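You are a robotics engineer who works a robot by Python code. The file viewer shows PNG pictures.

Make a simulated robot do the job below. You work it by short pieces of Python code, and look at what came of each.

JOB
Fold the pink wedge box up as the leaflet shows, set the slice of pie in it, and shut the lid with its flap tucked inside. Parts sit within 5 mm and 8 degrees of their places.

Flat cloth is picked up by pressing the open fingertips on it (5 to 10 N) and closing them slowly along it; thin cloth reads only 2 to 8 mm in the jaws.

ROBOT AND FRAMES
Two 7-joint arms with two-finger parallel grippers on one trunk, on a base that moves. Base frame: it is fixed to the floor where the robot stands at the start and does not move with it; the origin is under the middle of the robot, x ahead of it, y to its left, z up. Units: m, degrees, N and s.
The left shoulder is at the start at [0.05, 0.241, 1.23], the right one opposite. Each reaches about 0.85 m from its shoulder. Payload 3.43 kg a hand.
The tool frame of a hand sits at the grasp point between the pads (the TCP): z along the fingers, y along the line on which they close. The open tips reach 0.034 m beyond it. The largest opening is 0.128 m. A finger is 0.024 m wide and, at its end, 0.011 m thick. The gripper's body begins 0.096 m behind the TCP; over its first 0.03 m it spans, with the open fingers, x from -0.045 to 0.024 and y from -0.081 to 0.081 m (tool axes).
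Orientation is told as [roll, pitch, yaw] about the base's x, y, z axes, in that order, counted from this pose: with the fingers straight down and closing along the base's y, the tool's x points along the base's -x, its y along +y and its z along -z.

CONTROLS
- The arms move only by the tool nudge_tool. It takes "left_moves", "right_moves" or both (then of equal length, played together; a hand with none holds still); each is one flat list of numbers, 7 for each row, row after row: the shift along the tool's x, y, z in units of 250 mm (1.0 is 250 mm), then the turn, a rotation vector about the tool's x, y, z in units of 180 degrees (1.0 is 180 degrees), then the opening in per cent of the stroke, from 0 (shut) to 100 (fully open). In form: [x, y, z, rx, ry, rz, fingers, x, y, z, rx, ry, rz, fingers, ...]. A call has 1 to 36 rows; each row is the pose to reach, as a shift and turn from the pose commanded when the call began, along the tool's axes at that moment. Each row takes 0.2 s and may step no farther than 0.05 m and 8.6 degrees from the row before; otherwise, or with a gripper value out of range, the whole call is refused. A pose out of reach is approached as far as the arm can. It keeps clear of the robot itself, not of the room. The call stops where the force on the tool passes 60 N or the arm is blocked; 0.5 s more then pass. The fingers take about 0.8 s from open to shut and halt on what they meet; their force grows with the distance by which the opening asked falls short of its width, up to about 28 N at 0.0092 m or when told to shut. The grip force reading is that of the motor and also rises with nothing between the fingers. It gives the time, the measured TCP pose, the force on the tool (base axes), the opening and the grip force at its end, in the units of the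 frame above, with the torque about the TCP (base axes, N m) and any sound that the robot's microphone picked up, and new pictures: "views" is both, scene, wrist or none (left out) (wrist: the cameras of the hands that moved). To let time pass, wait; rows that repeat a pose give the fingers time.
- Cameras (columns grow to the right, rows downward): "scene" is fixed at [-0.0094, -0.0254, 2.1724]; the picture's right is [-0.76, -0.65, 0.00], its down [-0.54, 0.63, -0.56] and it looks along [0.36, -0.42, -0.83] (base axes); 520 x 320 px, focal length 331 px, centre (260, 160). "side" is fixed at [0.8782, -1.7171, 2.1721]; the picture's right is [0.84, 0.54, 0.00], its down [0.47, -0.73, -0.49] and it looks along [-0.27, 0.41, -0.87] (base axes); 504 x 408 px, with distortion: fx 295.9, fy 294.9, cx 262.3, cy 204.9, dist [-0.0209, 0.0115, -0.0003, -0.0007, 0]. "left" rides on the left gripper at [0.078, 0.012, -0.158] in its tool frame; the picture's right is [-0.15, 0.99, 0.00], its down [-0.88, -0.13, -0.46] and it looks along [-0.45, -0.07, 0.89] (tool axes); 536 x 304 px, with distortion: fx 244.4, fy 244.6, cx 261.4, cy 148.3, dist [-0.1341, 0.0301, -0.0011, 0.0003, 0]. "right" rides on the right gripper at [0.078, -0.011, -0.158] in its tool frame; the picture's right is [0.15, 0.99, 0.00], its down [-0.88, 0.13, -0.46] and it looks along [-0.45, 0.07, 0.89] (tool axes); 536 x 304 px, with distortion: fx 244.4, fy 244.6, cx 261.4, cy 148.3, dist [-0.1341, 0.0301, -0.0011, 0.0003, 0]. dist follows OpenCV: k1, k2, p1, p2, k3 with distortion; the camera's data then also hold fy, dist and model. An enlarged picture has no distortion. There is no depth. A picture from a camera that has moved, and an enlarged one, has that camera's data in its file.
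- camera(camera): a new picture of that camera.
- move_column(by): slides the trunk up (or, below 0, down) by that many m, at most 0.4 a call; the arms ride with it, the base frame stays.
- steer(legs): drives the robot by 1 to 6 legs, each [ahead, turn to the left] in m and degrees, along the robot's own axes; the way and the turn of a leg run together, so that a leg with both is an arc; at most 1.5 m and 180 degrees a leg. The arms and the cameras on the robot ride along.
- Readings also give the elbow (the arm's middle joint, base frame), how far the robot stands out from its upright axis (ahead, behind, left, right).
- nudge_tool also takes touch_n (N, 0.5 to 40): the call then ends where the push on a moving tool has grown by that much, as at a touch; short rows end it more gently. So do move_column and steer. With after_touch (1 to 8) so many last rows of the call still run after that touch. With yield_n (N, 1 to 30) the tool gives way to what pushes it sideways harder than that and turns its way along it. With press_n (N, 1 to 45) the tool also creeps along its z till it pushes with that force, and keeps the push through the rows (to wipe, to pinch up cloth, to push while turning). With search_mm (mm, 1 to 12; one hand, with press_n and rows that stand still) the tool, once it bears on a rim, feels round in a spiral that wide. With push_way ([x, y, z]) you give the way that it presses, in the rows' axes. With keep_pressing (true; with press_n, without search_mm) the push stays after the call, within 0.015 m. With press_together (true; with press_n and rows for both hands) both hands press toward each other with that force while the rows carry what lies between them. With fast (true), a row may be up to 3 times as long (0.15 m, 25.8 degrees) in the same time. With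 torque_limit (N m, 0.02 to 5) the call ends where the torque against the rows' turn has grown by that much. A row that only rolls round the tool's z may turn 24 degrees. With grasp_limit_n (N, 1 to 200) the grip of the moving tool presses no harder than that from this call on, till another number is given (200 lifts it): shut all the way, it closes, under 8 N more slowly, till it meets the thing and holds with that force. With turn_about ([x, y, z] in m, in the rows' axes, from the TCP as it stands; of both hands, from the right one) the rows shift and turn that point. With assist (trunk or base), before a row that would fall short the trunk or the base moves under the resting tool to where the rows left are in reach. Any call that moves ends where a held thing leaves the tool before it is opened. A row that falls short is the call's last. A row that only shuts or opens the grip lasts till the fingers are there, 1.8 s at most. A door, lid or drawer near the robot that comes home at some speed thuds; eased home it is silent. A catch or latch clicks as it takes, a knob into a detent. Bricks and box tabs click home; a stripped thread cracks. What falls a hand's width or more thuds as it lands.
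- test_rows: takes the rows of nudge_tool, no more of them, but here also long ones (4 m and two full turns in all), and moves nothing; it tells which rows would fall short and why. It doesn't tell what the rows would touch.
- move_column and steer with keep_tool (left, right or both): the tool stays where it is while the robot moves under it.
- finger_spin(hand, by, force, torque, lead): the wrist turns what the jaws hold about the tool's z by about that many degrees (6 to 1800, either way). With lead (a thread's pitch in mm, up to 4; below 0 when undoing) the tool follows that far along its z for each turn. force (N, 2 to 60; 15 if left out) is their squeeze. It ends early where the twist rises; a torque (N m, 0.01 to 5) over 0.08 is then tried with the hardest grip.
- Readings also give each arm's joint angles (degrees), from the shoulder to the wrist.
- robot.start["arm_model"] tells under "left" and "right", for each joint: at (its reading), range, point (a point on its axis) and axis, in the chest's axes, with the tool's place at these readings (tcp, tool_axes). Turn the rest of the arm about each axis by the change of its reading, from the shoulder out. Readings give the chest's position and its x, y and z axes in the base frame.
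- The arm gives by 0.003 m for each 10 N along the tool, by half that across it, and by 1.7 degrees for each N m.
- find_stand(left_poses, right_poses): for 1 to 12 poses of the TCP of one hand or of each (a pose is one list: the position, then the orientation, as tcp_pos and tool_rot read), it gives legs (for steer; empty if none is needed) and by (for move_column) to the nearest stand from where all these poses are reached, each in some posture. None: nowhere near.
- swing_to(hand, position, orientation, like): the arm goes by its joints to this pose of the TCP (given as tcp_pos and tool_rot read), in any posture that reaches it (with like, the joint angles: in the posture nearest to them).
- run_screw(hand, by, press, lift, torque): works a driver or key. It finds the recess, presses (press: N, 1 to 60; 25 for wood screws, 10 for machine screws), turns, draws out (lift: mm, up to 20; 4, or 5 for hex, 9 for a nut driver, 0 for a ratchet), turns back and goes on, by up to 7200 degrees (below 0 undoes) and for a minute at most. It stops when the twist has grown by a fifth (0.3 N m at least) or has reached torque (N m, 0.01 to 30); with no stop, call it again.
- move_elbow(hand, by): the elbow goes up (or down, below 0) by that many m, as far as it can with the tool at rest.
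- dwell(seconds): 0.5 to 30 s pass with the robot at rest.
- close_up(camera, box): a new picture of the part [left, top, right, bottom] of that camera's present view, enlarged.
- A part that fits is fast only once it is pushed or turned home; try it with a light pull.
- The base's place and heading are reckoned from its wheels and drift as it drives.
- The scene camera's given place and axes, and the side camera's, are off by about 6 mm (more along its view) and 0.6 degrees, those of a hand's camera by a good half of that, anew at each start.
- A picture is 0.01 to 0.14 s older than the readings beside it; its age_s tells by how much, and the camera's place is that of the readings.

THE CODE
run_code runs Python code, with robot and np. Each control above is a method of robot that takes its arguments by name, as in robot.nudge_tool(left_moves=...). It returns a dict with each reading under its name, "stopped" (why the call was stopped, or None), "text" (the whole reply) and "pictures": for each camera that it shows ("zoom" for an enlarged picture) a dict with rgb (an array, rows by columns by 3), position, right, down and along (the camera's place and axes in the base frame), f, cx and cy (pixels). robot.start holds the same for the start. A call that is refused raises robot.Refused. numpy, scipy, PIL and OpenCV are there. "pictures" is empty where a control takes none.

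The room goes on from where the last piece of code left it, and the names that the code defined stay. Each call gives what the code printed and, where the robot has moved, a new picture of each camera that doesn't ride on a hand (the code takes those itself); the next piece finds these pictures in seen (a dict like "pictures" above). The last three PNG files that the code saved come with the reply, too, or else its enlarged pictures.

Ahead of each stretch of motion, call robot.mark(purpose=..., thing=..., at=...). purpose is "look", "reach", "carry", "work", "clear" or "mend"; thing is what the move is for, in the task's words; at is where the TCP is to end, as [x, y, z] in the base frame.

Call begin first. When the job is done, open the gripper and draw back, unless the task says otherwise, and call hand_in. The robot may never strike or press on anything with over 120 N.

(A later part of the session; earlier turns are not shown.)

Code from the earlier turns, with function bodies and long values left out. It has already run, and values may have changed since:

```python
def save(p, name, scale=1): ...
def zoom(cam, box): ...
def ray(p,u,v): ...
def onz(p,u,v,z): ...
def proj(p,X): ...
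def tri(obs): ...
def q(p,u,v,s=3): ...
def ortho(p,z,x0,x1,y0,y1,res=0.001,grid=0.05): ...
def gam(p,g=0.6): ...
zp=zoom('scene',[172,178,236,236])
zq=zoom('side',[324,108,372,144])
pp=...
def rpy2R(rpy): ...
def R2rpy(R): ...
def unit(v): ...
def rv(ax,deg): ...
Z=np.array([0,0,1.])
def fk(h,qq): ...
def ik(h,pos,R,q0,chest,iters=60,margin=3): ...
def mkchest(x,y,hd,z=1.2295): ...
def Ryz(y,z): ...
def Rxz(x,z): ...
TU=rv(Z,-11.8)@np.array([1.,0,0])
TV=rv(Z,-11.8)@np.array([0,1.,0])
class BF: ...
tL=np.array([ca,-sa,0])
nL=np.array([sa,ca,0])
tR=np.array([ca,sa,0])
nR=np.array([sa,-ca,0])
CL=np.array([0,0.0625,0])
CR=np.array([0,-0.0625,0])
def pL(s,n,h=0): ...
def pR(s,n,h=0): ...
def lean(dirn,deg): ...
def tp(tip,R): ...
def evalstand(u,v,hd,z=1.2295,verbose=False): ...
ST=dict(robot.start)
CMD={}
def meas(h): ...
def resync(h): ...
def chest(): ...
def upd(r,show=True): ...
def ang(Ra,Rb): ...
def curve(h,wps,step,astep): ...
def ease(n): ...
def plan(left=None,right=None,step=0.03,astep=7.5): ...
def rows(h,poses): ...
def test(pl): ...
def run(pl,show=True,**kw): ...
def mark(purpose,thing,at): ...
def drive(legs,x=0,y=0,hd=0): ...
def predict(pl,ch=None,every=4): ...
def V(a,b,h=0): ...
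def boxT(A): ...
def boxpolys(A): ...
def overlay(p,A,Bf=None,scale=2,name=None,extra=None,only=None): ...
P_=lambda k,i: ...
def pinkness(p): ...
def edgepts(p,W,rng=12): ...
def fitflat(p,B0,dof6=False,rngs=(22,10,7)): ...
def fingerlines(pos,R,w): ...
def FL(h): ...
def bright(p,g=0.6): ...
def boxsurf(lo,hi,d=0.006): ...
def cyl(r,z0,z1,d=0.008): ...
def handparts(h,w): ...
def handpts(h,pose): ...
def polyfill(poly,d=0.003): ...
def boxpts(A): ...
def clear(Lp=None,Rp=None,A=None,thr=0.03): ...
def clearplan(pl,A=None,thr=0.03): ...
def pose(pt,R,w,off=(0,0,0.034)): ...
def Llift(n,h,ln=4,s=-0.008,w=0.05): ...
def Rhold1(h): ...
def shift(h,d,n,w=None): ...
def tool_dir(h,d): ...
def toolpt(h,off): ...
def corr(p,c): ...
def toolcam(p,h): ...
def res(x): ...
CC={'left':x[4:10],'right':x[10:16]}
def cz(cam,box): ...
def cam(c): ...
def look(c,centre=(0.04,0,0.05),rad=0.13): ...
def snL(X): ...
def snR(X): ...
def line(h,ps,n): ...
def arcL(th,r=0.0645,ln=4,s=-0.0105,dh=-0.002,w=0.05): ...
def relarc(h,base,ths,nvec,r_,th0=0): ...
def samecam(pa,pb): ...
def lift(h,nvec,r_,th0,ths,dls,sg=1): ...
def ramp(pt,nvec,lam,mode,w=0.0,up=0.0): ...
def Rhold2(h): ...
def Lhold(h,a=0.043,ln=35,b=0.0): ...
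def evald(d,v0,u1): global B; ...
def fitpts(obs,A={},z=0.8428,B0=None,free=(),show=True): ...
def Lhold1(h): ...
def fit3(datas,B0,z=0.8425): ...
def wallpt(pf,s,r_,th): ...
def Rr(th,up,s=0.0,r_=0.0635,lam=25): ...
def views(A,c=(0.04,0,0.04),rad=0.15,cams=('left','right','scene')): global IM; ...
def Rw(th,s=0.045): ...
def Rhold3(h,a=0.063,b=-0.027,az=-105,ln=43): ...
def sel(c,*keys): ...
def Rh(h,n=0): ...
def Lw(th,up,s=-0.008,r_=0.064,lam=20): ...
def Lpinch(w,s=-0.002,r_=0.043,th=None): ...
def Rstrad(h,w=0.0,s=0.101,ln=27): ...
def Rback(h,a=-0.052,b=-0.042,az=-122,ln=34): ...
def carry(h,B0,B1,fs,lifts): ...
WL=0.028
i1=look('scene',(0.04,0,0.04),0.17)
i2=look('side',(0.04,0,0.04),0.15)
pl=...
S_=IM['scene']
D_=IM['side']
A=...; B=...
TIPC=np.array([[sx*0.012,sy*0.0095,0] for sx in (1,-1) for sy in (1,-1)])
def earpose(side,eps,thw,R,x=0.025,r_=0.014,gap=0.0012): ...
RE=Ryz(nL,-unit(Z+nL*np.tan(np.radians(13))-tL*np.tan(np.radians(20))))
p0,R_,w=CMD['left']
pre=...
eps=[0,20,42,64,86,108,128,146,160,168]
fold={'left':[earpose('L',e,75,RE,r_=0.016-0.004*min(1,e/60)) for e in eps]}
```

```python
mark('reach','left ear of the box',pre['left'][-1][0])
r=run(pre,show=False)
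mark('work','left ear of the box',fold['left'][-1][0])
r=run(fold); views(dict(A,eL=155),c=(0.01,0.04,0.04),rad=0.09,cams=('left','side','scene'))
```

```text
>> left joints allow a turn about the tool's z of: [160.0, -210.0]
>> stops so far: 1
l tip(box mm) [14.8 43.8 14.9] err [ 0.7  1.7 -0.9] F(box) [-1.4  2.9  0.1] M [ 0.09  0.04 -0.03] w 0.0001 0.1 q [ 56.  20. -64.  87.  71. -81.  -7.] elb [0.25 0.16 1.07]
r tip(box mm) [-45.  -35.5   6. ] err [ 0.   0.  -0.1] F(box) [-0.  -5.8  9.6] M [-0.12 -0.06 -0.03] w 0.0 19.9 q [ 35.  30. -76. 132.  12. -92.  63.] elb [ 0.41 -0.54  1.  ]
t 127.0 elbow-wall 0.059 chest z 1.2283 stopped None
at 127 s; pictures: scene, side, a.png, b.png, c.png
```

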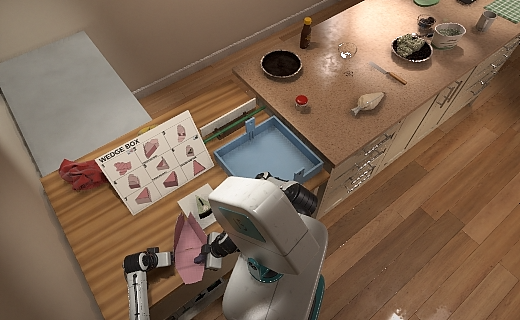

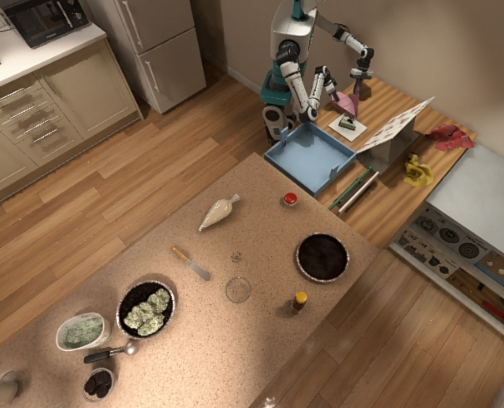

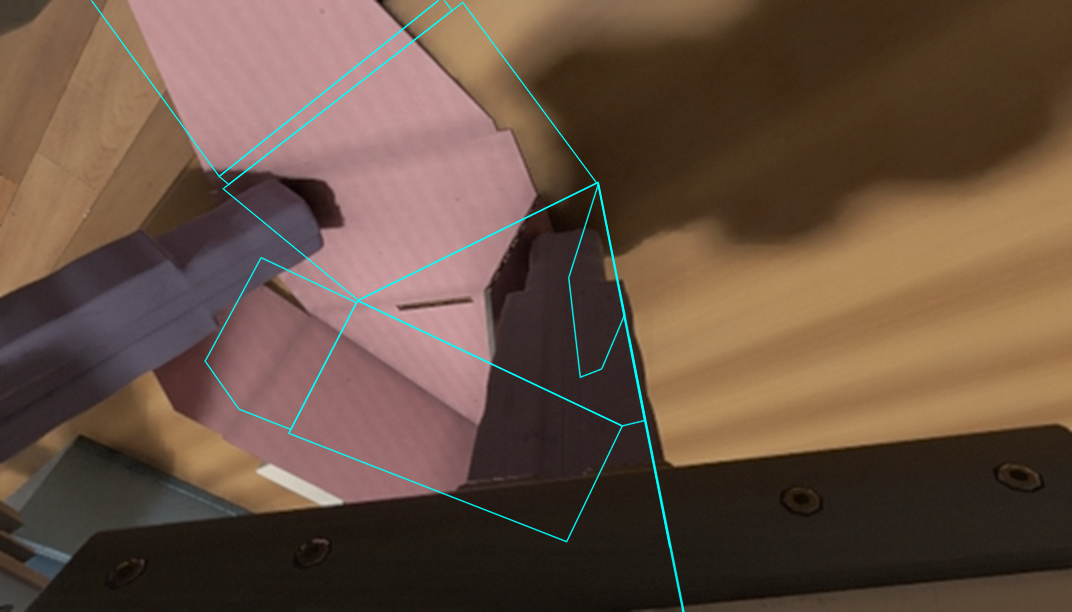

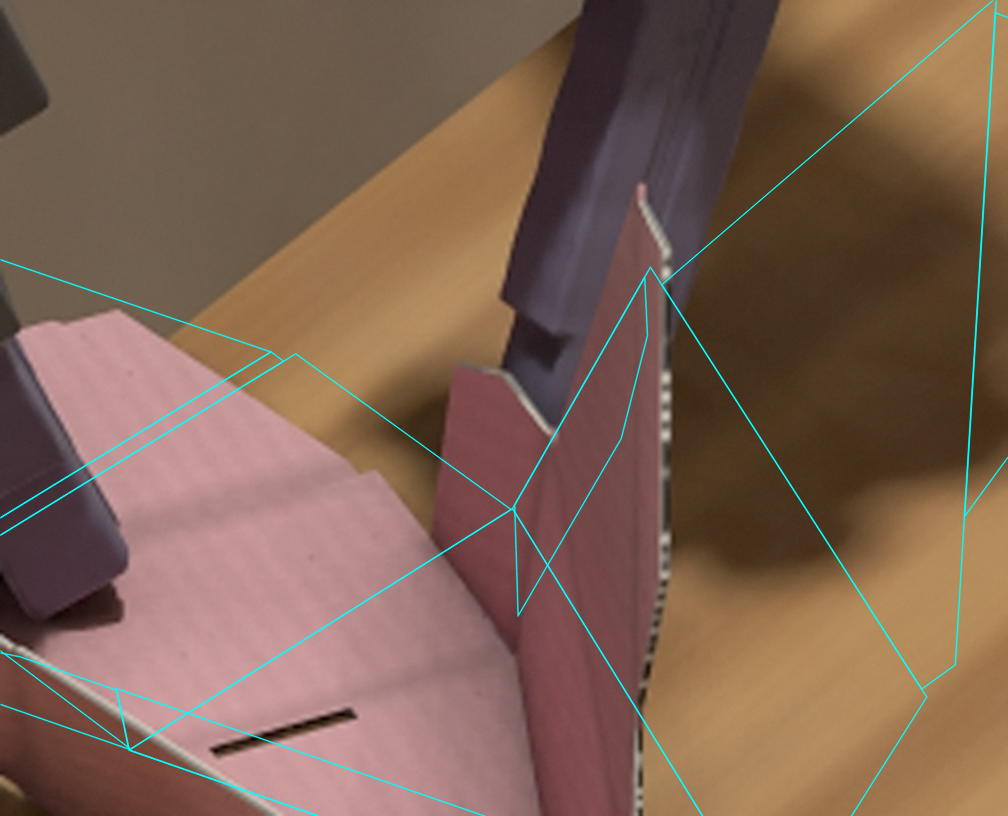

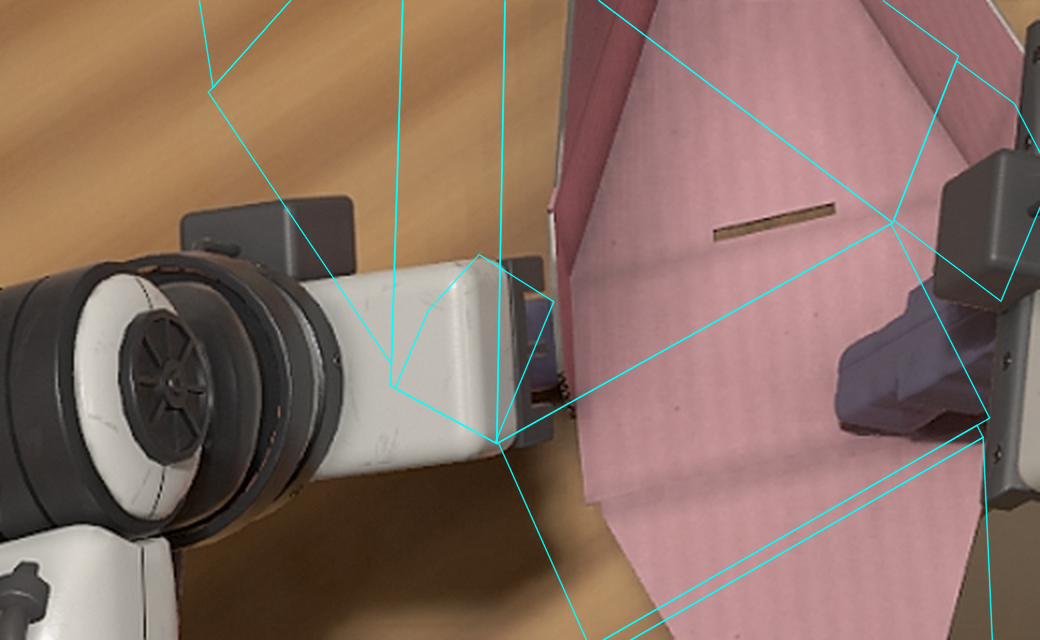

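```python
IM={c:look(c,(0.03,-0.02,0.05),0.17) for c in ('scene','side','right')}
save(bright(IM['scene'],0.8),'a.png',2); save(bright(IM['side'],0.8),'b.png',2)
z_=look('left',(0.0,0.035,0.0),0.035); save(bright(z_,0.5),'c.png',2)
```

```text
at 127 s; pictures: a.png, b.png, c.png
```

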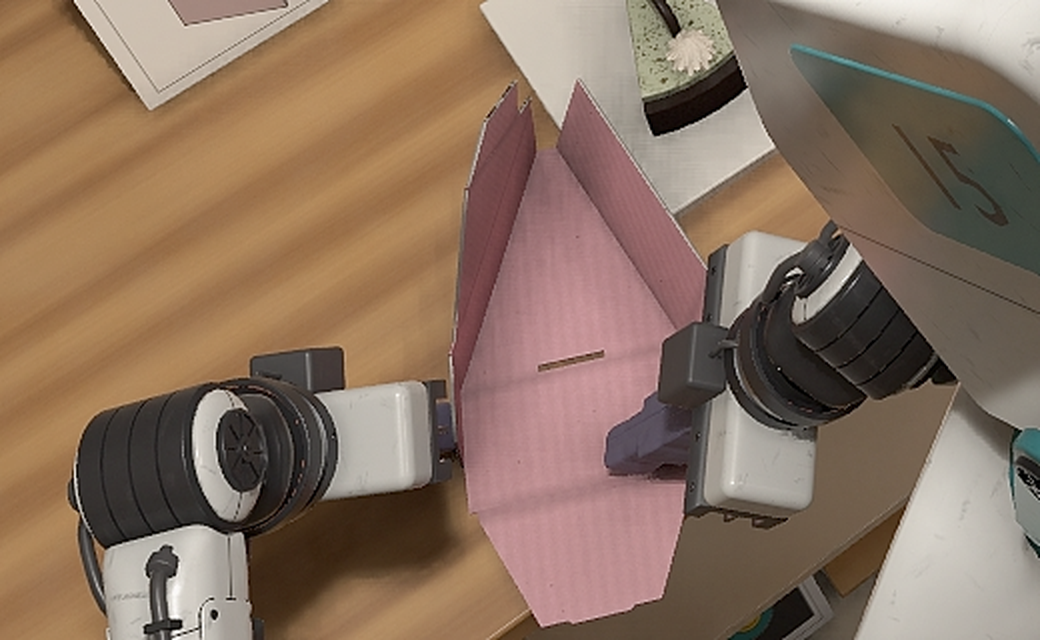

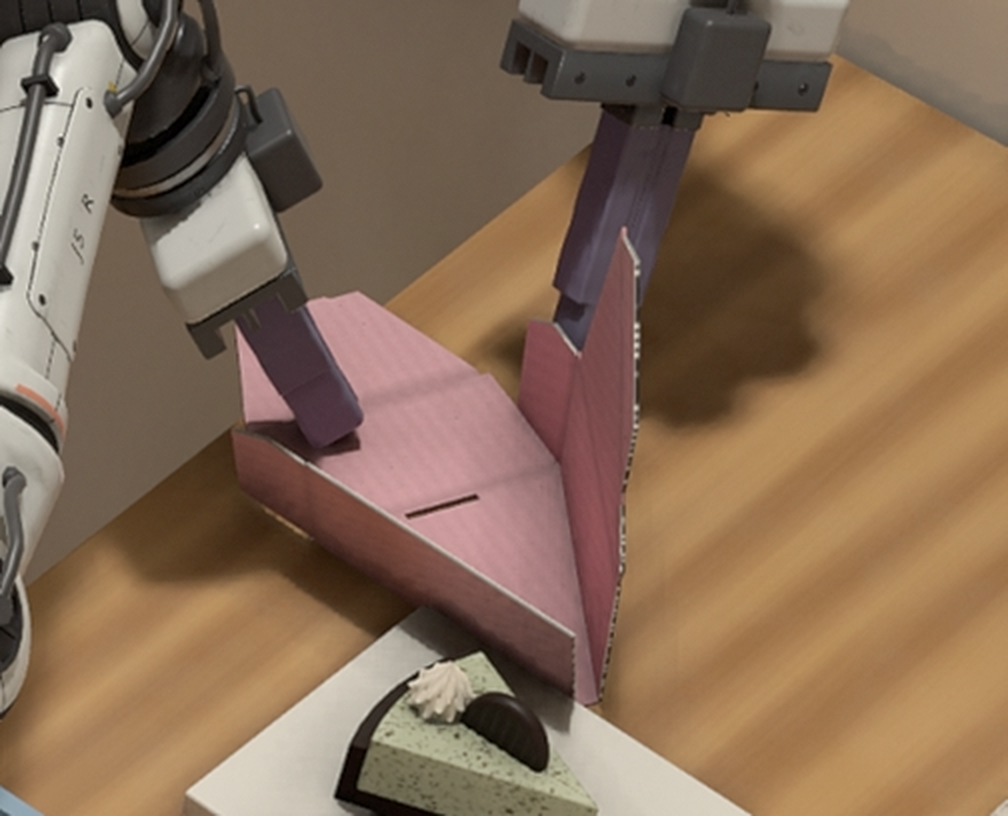

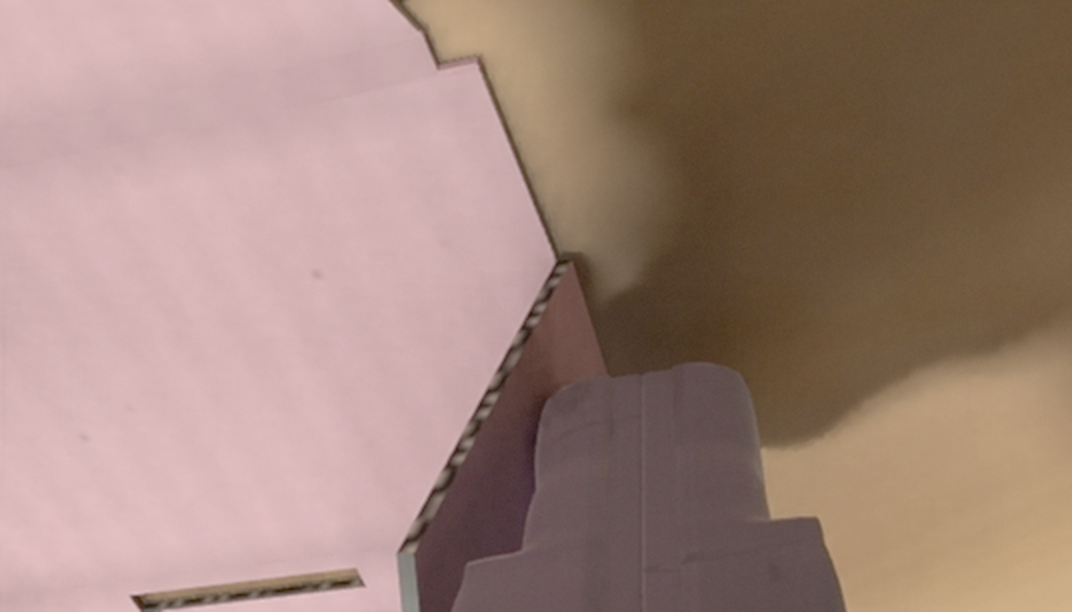

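```python
S_=IM['scene'];D_=IM['side']
B,A=fitpts([(S_,(578,79),2,'wR',P_('wR',2)),(S_,(469,513),2,'back',P_('back',1)),(S_,(663,598),2,'in',P_('in',6)),(S_,(540,627),2,'in',P_('in',1)),(S_,(515,82),2,'flap',P_('flap',2)),(S_,(487,118),2,'flap',P_('flap',3)),(D_,(623,228),2,'lid',P_('lid',3)),(D_,(574,635),2,'wR',P_('wR',2)),(D_,(358,291),2,'in',P_('in',1)),(D_,(491,373),2,'back',P_('back',1)),(D_,(529,319),2,'eL',P_('eL',3)),(D_,(233,430),2,'eR',P_('eR',2))],dict(A,wL=92,eL=23),z=0.8425,free=('wR','wL','eL','eR'))
print('plate corner now',onz(*q(S_,675,210,2),0.853),'before',onz(*q(corr(zp,CC['scene']),672,908),0.853))
print(snL(toolpt('left',(0,0,0.034))),B.inv(toolpt('right',(0.012,0,0.034))), snR(onz(*q(S_,675,210,2),0.853)))
```

```text
O [ 0.5082 -0.1753  0.8425] u,v 0.5333 -0.0677 yaw -36.02 {'wR': np.float64(67.1), 'wL': np.float64(98.9), 'eL': np.float64(21.6), 'eR': np.float64(2.4)} res mm [ 0.5  0.   0.1 -1.4 -0.9 -0.4  0.4 -0.9  1.2  0.3 -1.   5.8  1.1 -0.5  0.3 -0.2 -0.6  2.4 -1.   0.8  0.9  2.4 -0.4 -0.3]
plate corner now [ 0.5262 -0.2709  0.853 ] before [ 0.5312 -0.2434  0.853 ]
[-27.1  -0.9  14.9] [-0.0598 -0.0311 -0.0007] [63.2 32.1 10.5]
at 127 s; pictures: none, as the robot has not moved
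```

```python
zpc=corr(zp,CC['scene']); zqc=corr(zq,CC['side'])
print(onz(*q(S_,480,8,2),0.853),onz(*q(zpc,333,396),0.853))
print(onz(*q(D_,187,792,2),0.853),onz(*q(zqc,132,594),0.853))
print(onz(*q(D_,426,604,2),0.853),onz(*q(zqc,644,192),0.853))
PL={k:tri([q(zpc,*a),q(zqc,*b)])[0] for k,(a,b) in pp.items()}
for k,v in PL.items(): print(k,v,np.round(v@np.c_[TU,TV],4))
print(snR(PL['plateBL']))
```

```text
[ 0.7037 -0.2822  0.853 ] [ 0.7048 -0.2822  0.853 ]
[ 0.4968 -0.3986  0.853 ] [ 0.4971 -0.3979  0.853 ]
[ 0.5323 -0.2443  0.853 ] [ 0.5328 -0.2431  0.853 ]
tipTop [ 0.6506 -0.3515  0.8893] [ 0.7087 -0.211 ]
fillR [ 0.5574 -0.3671  0.8893] [ 0.6207 -0.2454]
fillL [ 0.574  -0.2972  0.8896] [ 0.6226 -0.1735]
crustRtop [ 0.5502 -0.3689  0.8838] [ 0.614  -0.2486]
crustRbot [ 0.55   -0.3685  0.8545] [ 0.6137 -0.2483]
crustLtop [ 0.5686 -0.294   0.8857] [ 0.6167 -0.1715]
plateFL [ 0.7055 -0.2823  0.8521] [ 0.7483 -0.1321]
plateFR [ 0.6698 -0.4368  0.8523] [ 0.745  -0.2906]
plateBR [ 0.4968 -0.3975  0.8525] [ 0.5675 -0.2875]
plateBL [ 0.5321 -0.2432  0.8526] [ 0.5706 -0.1293]
cookieF [ 0.6235 -0.3464  0.892 ] [ 0.6811 -0.2116]
ear [ 0.6115 -0.1897  0.8432] [ 0.6373 -0.0606]
[63.   3.8 10.1]
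at 127 s; pictures: none, as the robot has not moved
```

```python
A.update(wL=78,eL=5); p0,R_,w=CMD['left']
pl=plan(left=[(p0+B.d(0.022*nL+0.008*Z-0.003*tL),R_,0.0),(p0+B.d(0.034*nL+0.058*Z),R_,0.0),Lpinch(0.034,-0.008,0.078)],step=0.022); predict(pl)
mark('mend','left side wall of the box',pl['left'][-1][0])
r=run(pl); views(A,c=(0.03,0.02,0.05),rad=0.16,cams=('left','side','scene'))
```

```text
left 3 [ 62.  19. -61.  82.  76. -86.  -9.] [0.272 0.161 1.098] wall 0.057 err 0.0000
left 7 [  74.   -0.  -69.   57.   77. -101.  -24.] [0.336 0.075 1.151] wall 0.127 err 0.0001
left 8 [  75.   -3.  -70.   53.   77. -102.  -26.] [0.341 0.062 1.156] wall 0.139 err 0.0000
>> left joints allow a turn about the tool's z of: [140.0, -200.0]
>> stops so far: 1
l tip(box mm) [-0.4 82.5 76.8] err [1.3 0.9 0.4] F(box) [-0.3  0.3  0.1] M [-0.01 -0.01  0.01] w 0.0339 0.1 q [  75.   -3.  -70.   52.   76. -103.  -26.] elb [0.34 0.06 1.15]
r tip(box mm) [-57.8 -20.9   5.9] err [ 0.1  0.4 -0.3] F(box) [ 1.7 -4.  11.3] M [-0.05 -0.04 -0.03] w 0.0 19.9 q [ 35.  30. -76. 132.  11. -91.  63.] elb [ 0.41 -0.54  1.  ]
t 129.2 elbow-wall 0.141 chest z 1.2283 stopped None
at 129 s; pictures: scene, side, a.png, b.png, c.png
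```

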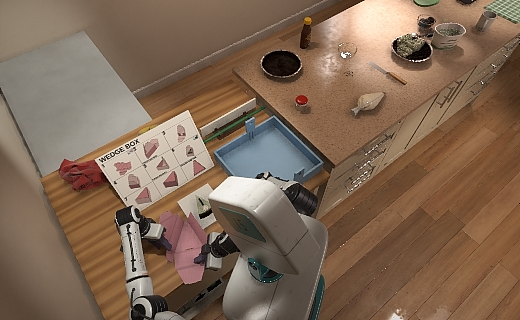

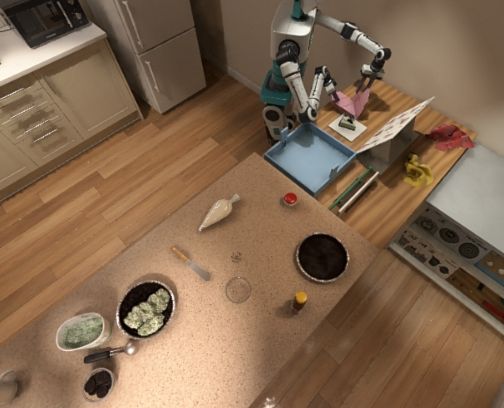

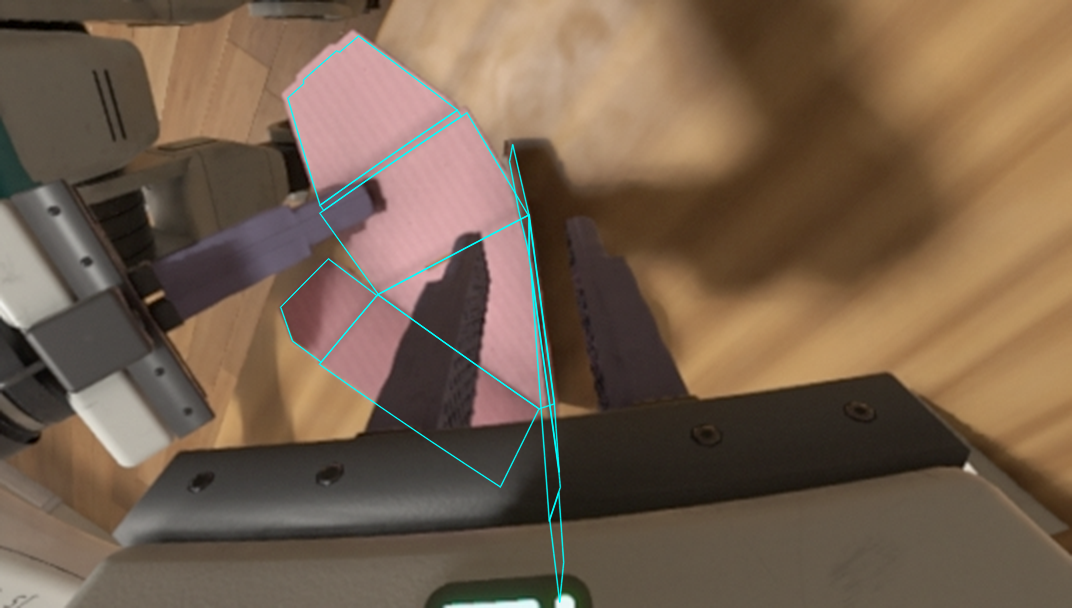

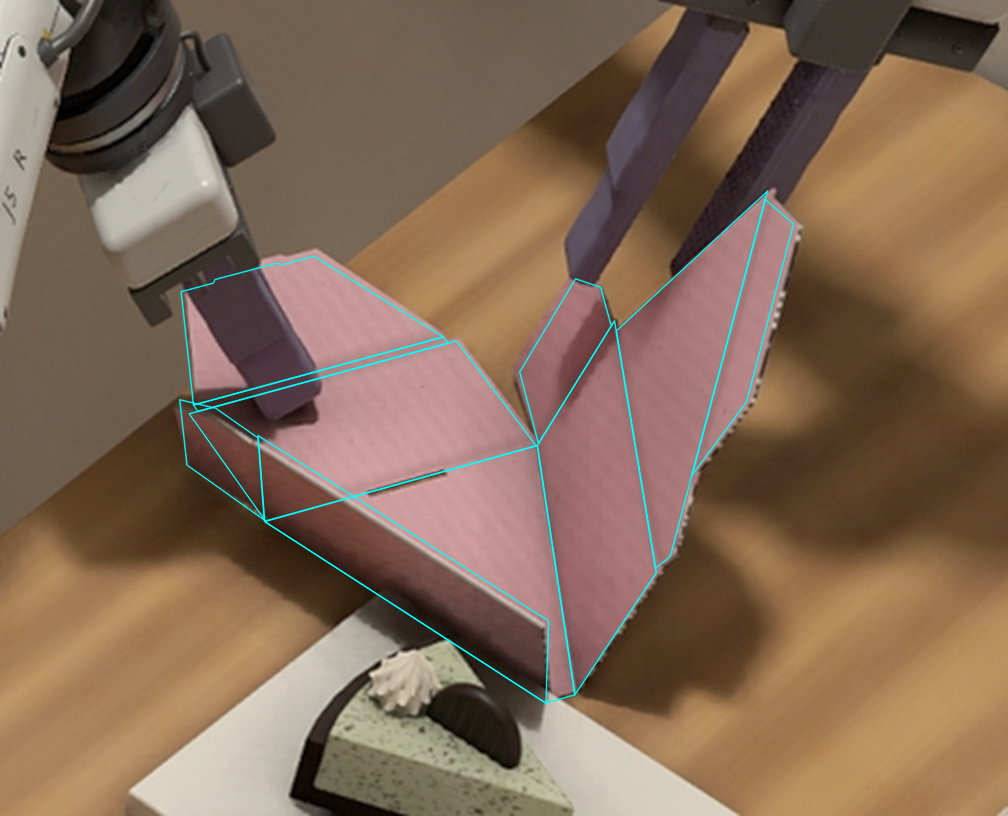

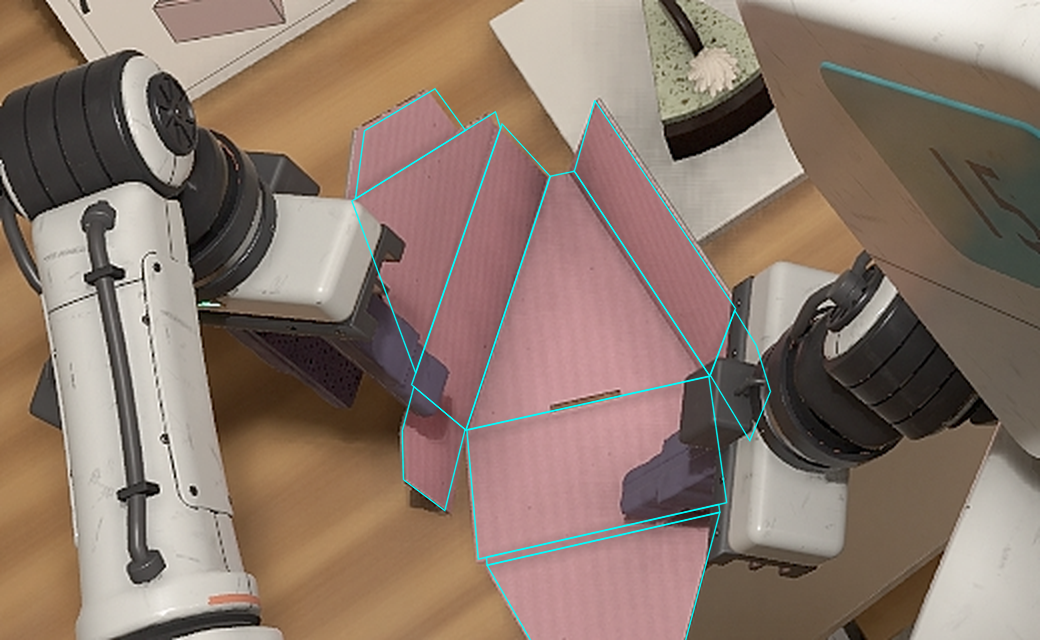

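```python
A.update(wL=77,eL=2)
pl=plan(left=[Lpinch(0.02,-0.004,0.044)],step=0.018); pl['left']+=[Lpinch(0.0,-0.004,0.044)]
mark('mend','left side wall of the box',pl['left'][-1][0])
r=run(pl)
Bnow=B; Btab=BF(0.534*TU-0.03*TV+0.8425*Z,-18)
B=Btab; Rb=Rback(0.022); B=Bnow; resync('right'); p0,R_,w=CMD['right']
plr=plan(right=[(p0+0.018*Z,R_,0.0),Rb],step=0.015)
fs=ease(6); pll,Bs=carry('left',Bnow,Btab,fs,[0.001,0.0015,0.0015,0.0015,0.001,0.0])
for Bx,ps in zip(Bs,pll['left']):
    B=Bx; print(sel(clear(ps,plr['right'][-1],dict(A,wR=60),0.02),'Rf','Rb','Rc'))
B=Bnow
mark('mend','pink wedge box',pll['left'][-1][0])
r=run(plr,show=False); resync('right')
r=run(pll); B=Btab
views(dict(A,wR=56),cams=('side','scene'),rad=0.18)
```

```text
>> left joints allow a turn about the tool's z of: [140.0, -200.0]
>> stops so far: 1
l tip(box mm) [ 0.2 74.1 42.5] err [-0.   0.5 -0.4] F(box) [-1.  -0.8  0.7] M [-0.11  0.05 -0.01] w 0.0018 13.6 q [  72.   -4.  -71.   50.   75. -100.  -28.] elb [0.34 0.05 1.14]
r tip(box mm) [-57.7 -20.7   5.9] err [ 0.2  0.5 -0.3] F(box) [ 1.4 -3.5 11.7] M [ 0.01 -0.12  0.  ] w 0.0 20.2 q [ 35.  30. -76. 132.  11. -91.  63.] elb [ 0.41 -0.54  1.  ]
t 131.5 elbow-wall 0.15 chest z 1.2283 stopped None
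{}
{}
{}
{}
{}
{}
>> left joints allow a turn about the tool's z of: [160.0, -190.0]
>> stops so far: 1
l tip(box mm) [-34.6 106.4  43.2] err [ 2.7 -0.4  0.3] F(box) [ 1.1 -1.2  1.5] M [-0.08 -0.03  0.03] w 0.0017 13.5 q [ 69.   8. -69.  63.  76. -98. -10.] elb [0.31 0.11 1.13]
r tip(box mm) [-50.  -11.9  23.1] err [-0.2 -0.1 -0.3] F(box) [0.4 0.6 0.1] M [-0.01  0.01 -0.03] w 0.0 20.5 q [ 36.  30. -72. 132.  16. -94.  62.] elb [ 0.41 -0.53  1.01]
t 134.2 elbow-wall 0.096 chest z 1.2277 stopped None
at 134 s; pictures: scene, side, a.png, b.png
```

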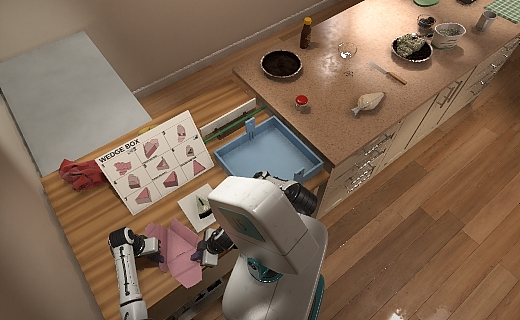

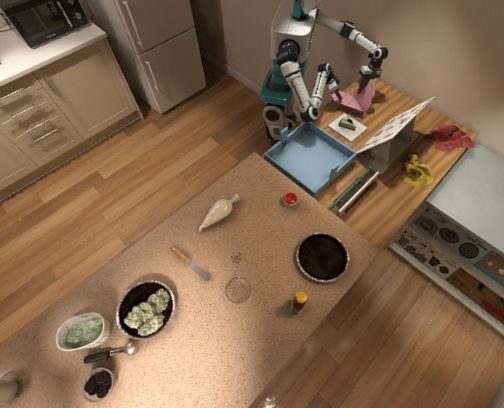

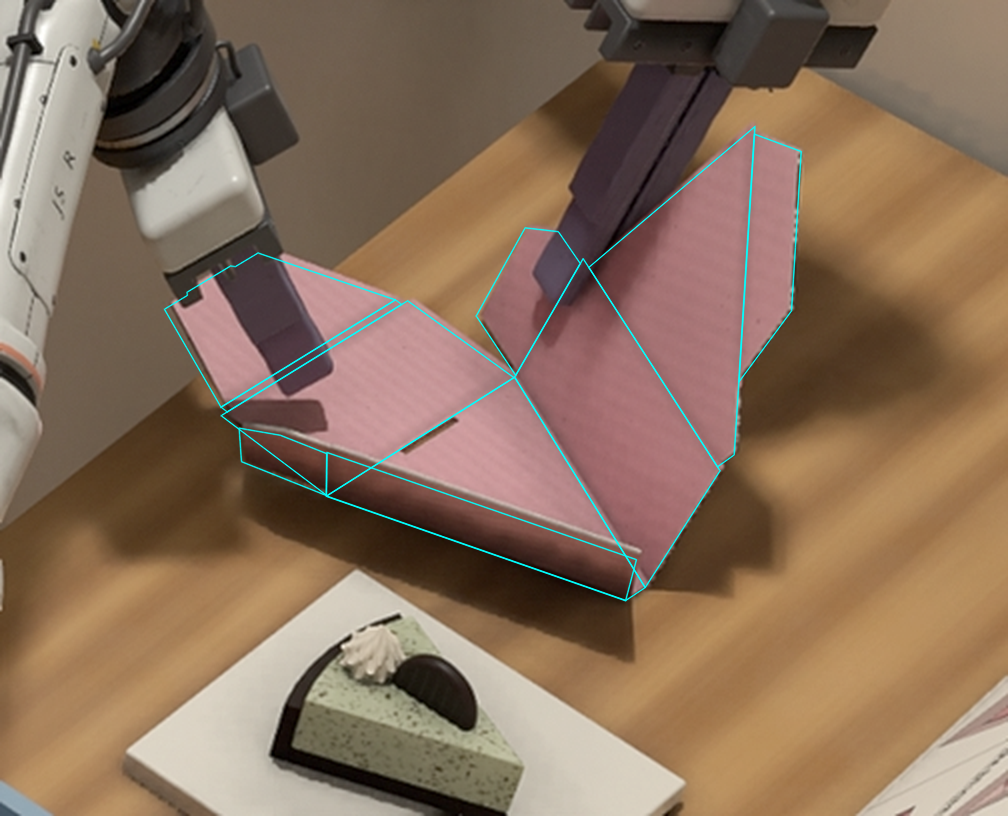

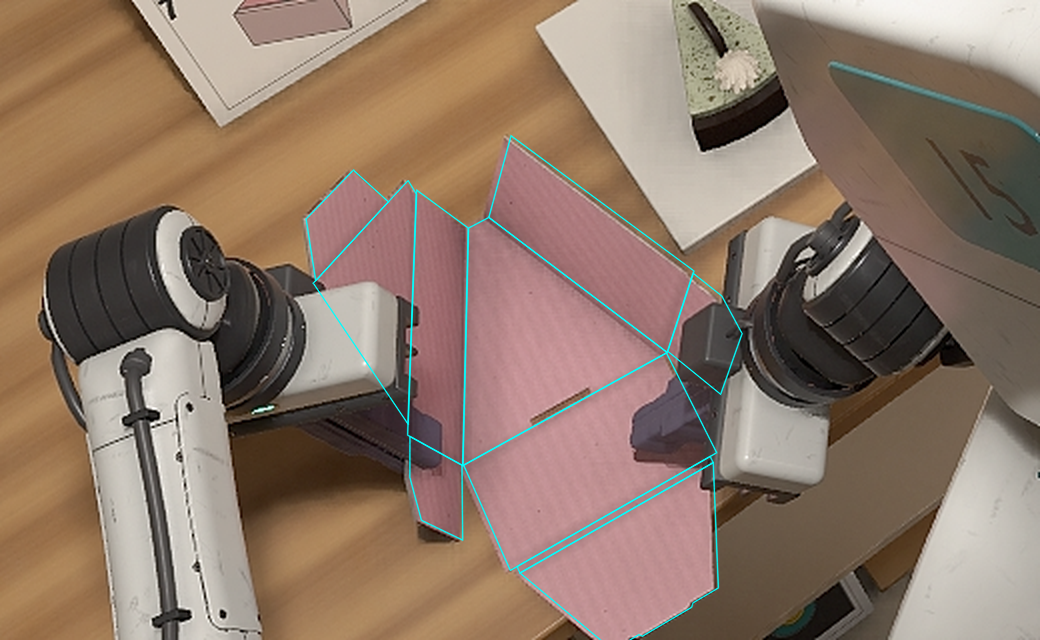

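```python
B=BF(B.O+B.d([0.001,0.0005,0]),B.yaw-0.1); A['wR']=58
resync('left'); p0,R_,w=CMD['left']
mark('reach','pink wedge box',Rback(0)[0])
r=run(plan(right=[Rback(0.003)],step=0.012),show=False)
r=run(shift('right',[0,0,0],4),press_n=11,push_way=tool_dir('right',-Z),keep_pressing=True,show=False)
def eargrip(side,eps,thw,w,x=0.0375,r_=0.042,flip=1):
    C,t,n=(CL,tL,nL) if side=='L' else (CR,tR,nR)
    tw,e=np.radians(thw),np.radians(eps); up=n*np.cos(tw)+Z*np.sin(tw); inn=-n*np.sin(tw)+Z*np.cos(tw)
    d=-t*np.cos(e)+inn*np.sin(e)
    return pose(C+up*r_+d*x,Rxz(flip*d,-up),w)
pl={'left':[(p0,R_,0.014)]+[eargrip('L',1,76,0.014,x) for x in (0.012,0.025,0.034,0.0375)]+[eargrip('L',1,76,0.0)]}
mark('reach','left ear of the box',pl['left'][-1][0])
r=run(pl,grasp_limit_n=8)
eps=1+144*ease(20); fold={'left':[eargrip('L',e,76,0.0) for e in eps]}
test(fold); predict(fold,every=5); clearplan(fold,[dict(A,wL=76,eL=e) for e in eps],0.02)
views(A,c=(0,0.07,0.04),rad=0.07,cams=('side','left'))
```

```text
>> left joints allow a turn about the tool's z of: [160.0, -180.0]
>> stops so far: 1
l tip(box mm) [-32.2  87.5  40.4] err [-1.2  1.6 -0.5] F(box) [0.1 1.2 0.5] M [ 0.08 -0.07  0.05] w 0.0012 19.5 q [  67.   14.  -67.   72.   77. -100.   -7.] elb [0.29 0.14 1.11]
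r tip(box mm) [-46.  -34.5   3.9] err [0.1 0.1 0.1] F(box) [-0.6 -3.7 11.2] M [-0.04 -0.07 -0.07] w 0.0 20.4 q [ 35.  31. -74. 130.  12. -89.  61.] elb [ 0.41 -0.54  1.  ]
t 138.6 elbow-wall 0.069 chest z 1.2293 stopped None
every row is in reach 20 rows
left 4 [  65.   13.  -66.   74.   76. -101.   28.] [0.294 0.135 1.109] wall 0.078 err 0.0000
left 9 [  64.    9.  -63.   72.   73. -103.   69.] [0.303 0.113 1.104] wall 0.097 err 0.0000
left 14 [  65.    3.  -61.   65.   69. -103.  106.] [0.315 0.085 1.106] wall 0.122 err 0.0000
left 19 [  66.   -1.  -59.   56.   66. -103.  133.] [0.325 0.064 1.112] wall 0.141 err 0.0001
{'Lf+-eL': (0, 0), 'Lf--eL': (0, 0), 'Rf+-table': (-1, 0), 'Rf+-tabletop': (1, 0), 'Rf+-back': (0, 0), 'Rf+-top': (4, 0), 'Rf+-in': (8, 0), 'Rf--table': (-1, 0), 'Rf--tabletop': (1, 0), 'Rf--back': (1, 0), 'Rf--top': (13, 0), 'Rf--in': (17, 0), 'Lbody-lid': (3, 14), 'Lbody-flap': (1, 13), 'Lf--wL': (6, 19), 'Lf--lid': (1, 19), 'Lf+-wL': (15, 19), 'Lf+-lid': (15, 19), 'Lf--flap': (13, 19)}
at 139 s; pictures: scene, side, a.png, b.png
```

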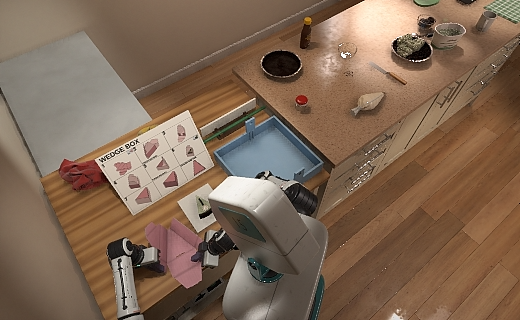

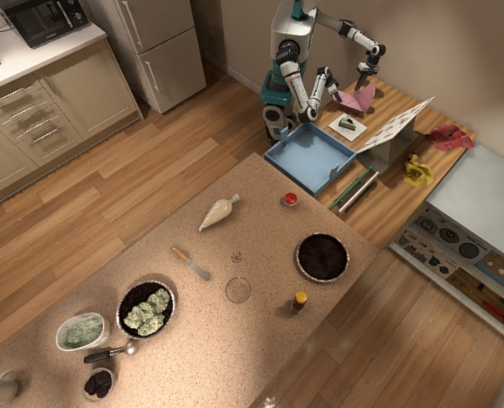

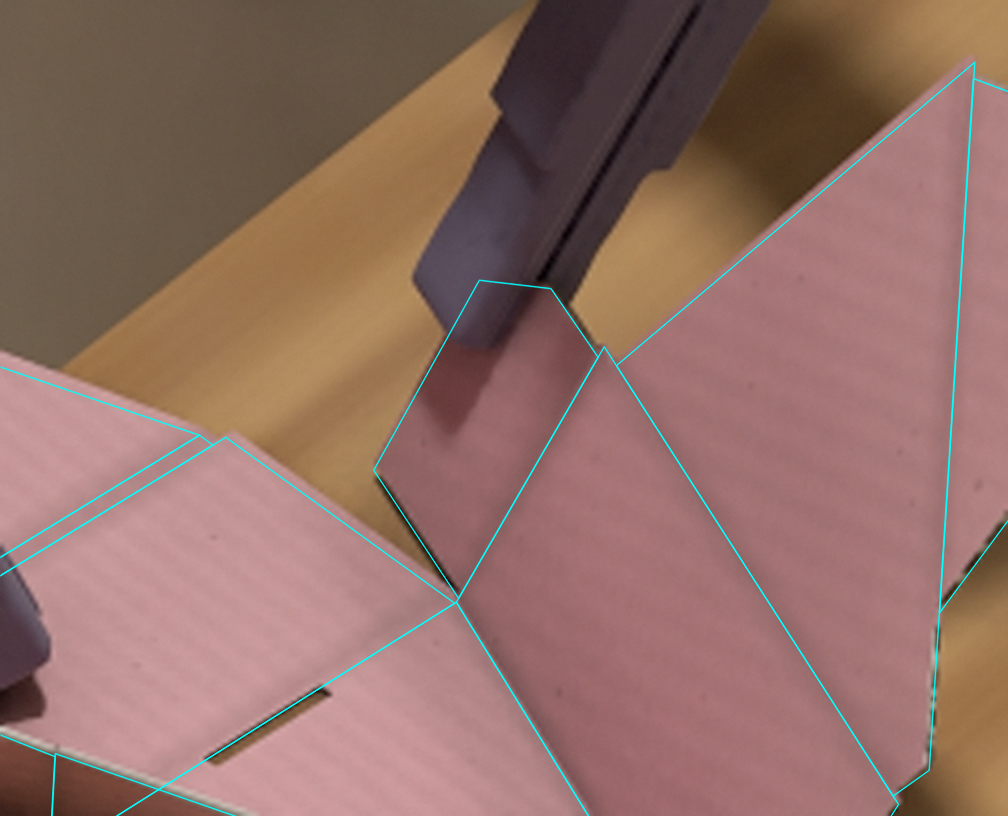

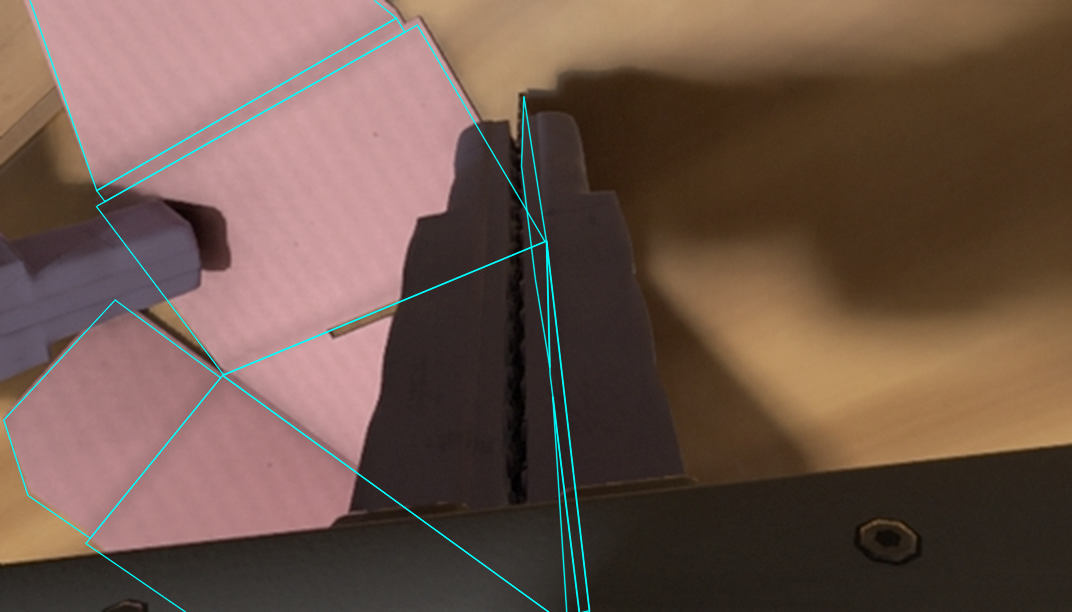

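```python
for e in (90,100,110,120,130,140,145):
    ps=eargrip('L',e,76,0.0); bp=boxpts(dict(A,wL=76,eL=e)); X=(np.vstack([bp['lid'],bp['flap']])-ps[0])@ps[1]
    m=(abs(X[:,0])<0.024)&(abs(X[:,1])<0.066); m2=(X[:,0]>-0.046)&(X[:,0]<0)&(abs(X[:,1])<0.022)
    print(e, None if not m.any() else round(1000*(X[m,2].min()+0.096),1), None if not m2.any() else round(1000*(X[m2,2].min()+0.1),1))
```

```text
90 None 75.1
100 None 73.7
110 -1.8 71.4
120 -5.0 67.7
130 -7.4 58.6
140 -6.6 45.8
145 -4.2 36.6
at 139 s; pictures: none, as the robot has not moved
```

```python
p0,R_,w=CMD['left']
pl={'left':[(p0,R_,0.014),eargrip('L',1,76,0.014,0.036,0.0505),eargrip('L',1,76,0.0,0.036,0.0505)]}
pl['left'].insert(2,pl['left'][1])
mark('reach','left ear of the box',pl['left'][-1][0])
r=run(pl)
eps=1+142*ease(20); fold={'left':[eargrip('L',e,76,0.0,0.036,0.0505) for e in eps]}
if ST['left_width']>0.0006:
    mark('work','left ear of the box',fold['left'][-1][0])
    r=run(fold,touch_n=6)
views(dict(A,wL=76,eL=143),c=(0.02,0.04,0.06),rad=0.14,cams=('side','right','scene'))
```

```text
>> left joints allow a turn about the tool's z of: [160.0, -180.0]
>> stops so far: 1
l tip(box mm) [-30.7  89.1  48. ] err [-1.5  2.2 -1.1] F(box) [-0.4  0.5  0. ] M [0.07 0.03 0.04] w 0.0013 13.0 q [  68.   14.  -67.   71.   78. -101.   -7.] elb [0.3  0.14 1.12]
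r tip(box mm) [-46.  -34.4   3.9] err [0.1 0.2 0.1] F(box) [-0.3 -3.3 10.8] M [ 0.01 -0.02  0.04] w 0.0 20.7 q [ 35.  31. -74. 130.  12. -89.  61.] elb [ 0.41 -0.54  1.  ]
t 141.0 elbow-wall 0.07 chest z 1.2292 stopped None
>> left joints allow a turn about the tool's z of: [300.0, -40.0]
>> stops so far: 1
l tip(box mm) [21. 44. 54.] err [-1.3  1.5 -0.2] F(box) [-1.1  0.4 -1.2] M [-0.05 -0.07  0.  ] w 0.0013 13.2 q [  67.   -1.  -59.   57.   67. -104.  132.] elb [0.32 0.07 1.12]
r tip(box mm) [-46.  -34.    3.9] err [0.2 0.5 0.1] F(box) [ 0.1 -3.2 11.2] M [ 0.02 -0.05 -0.05] w 0.0 20.6 q [ 35.  31. -74. 130.  13. -89.  61.] elb [ 0.41 -0.54  1.01]
t 145.5 elbow-wall 0.132 chest z 1.2275 stopped None
at 145 s; pictures: scene, side, a.png, b.png, c.png
```

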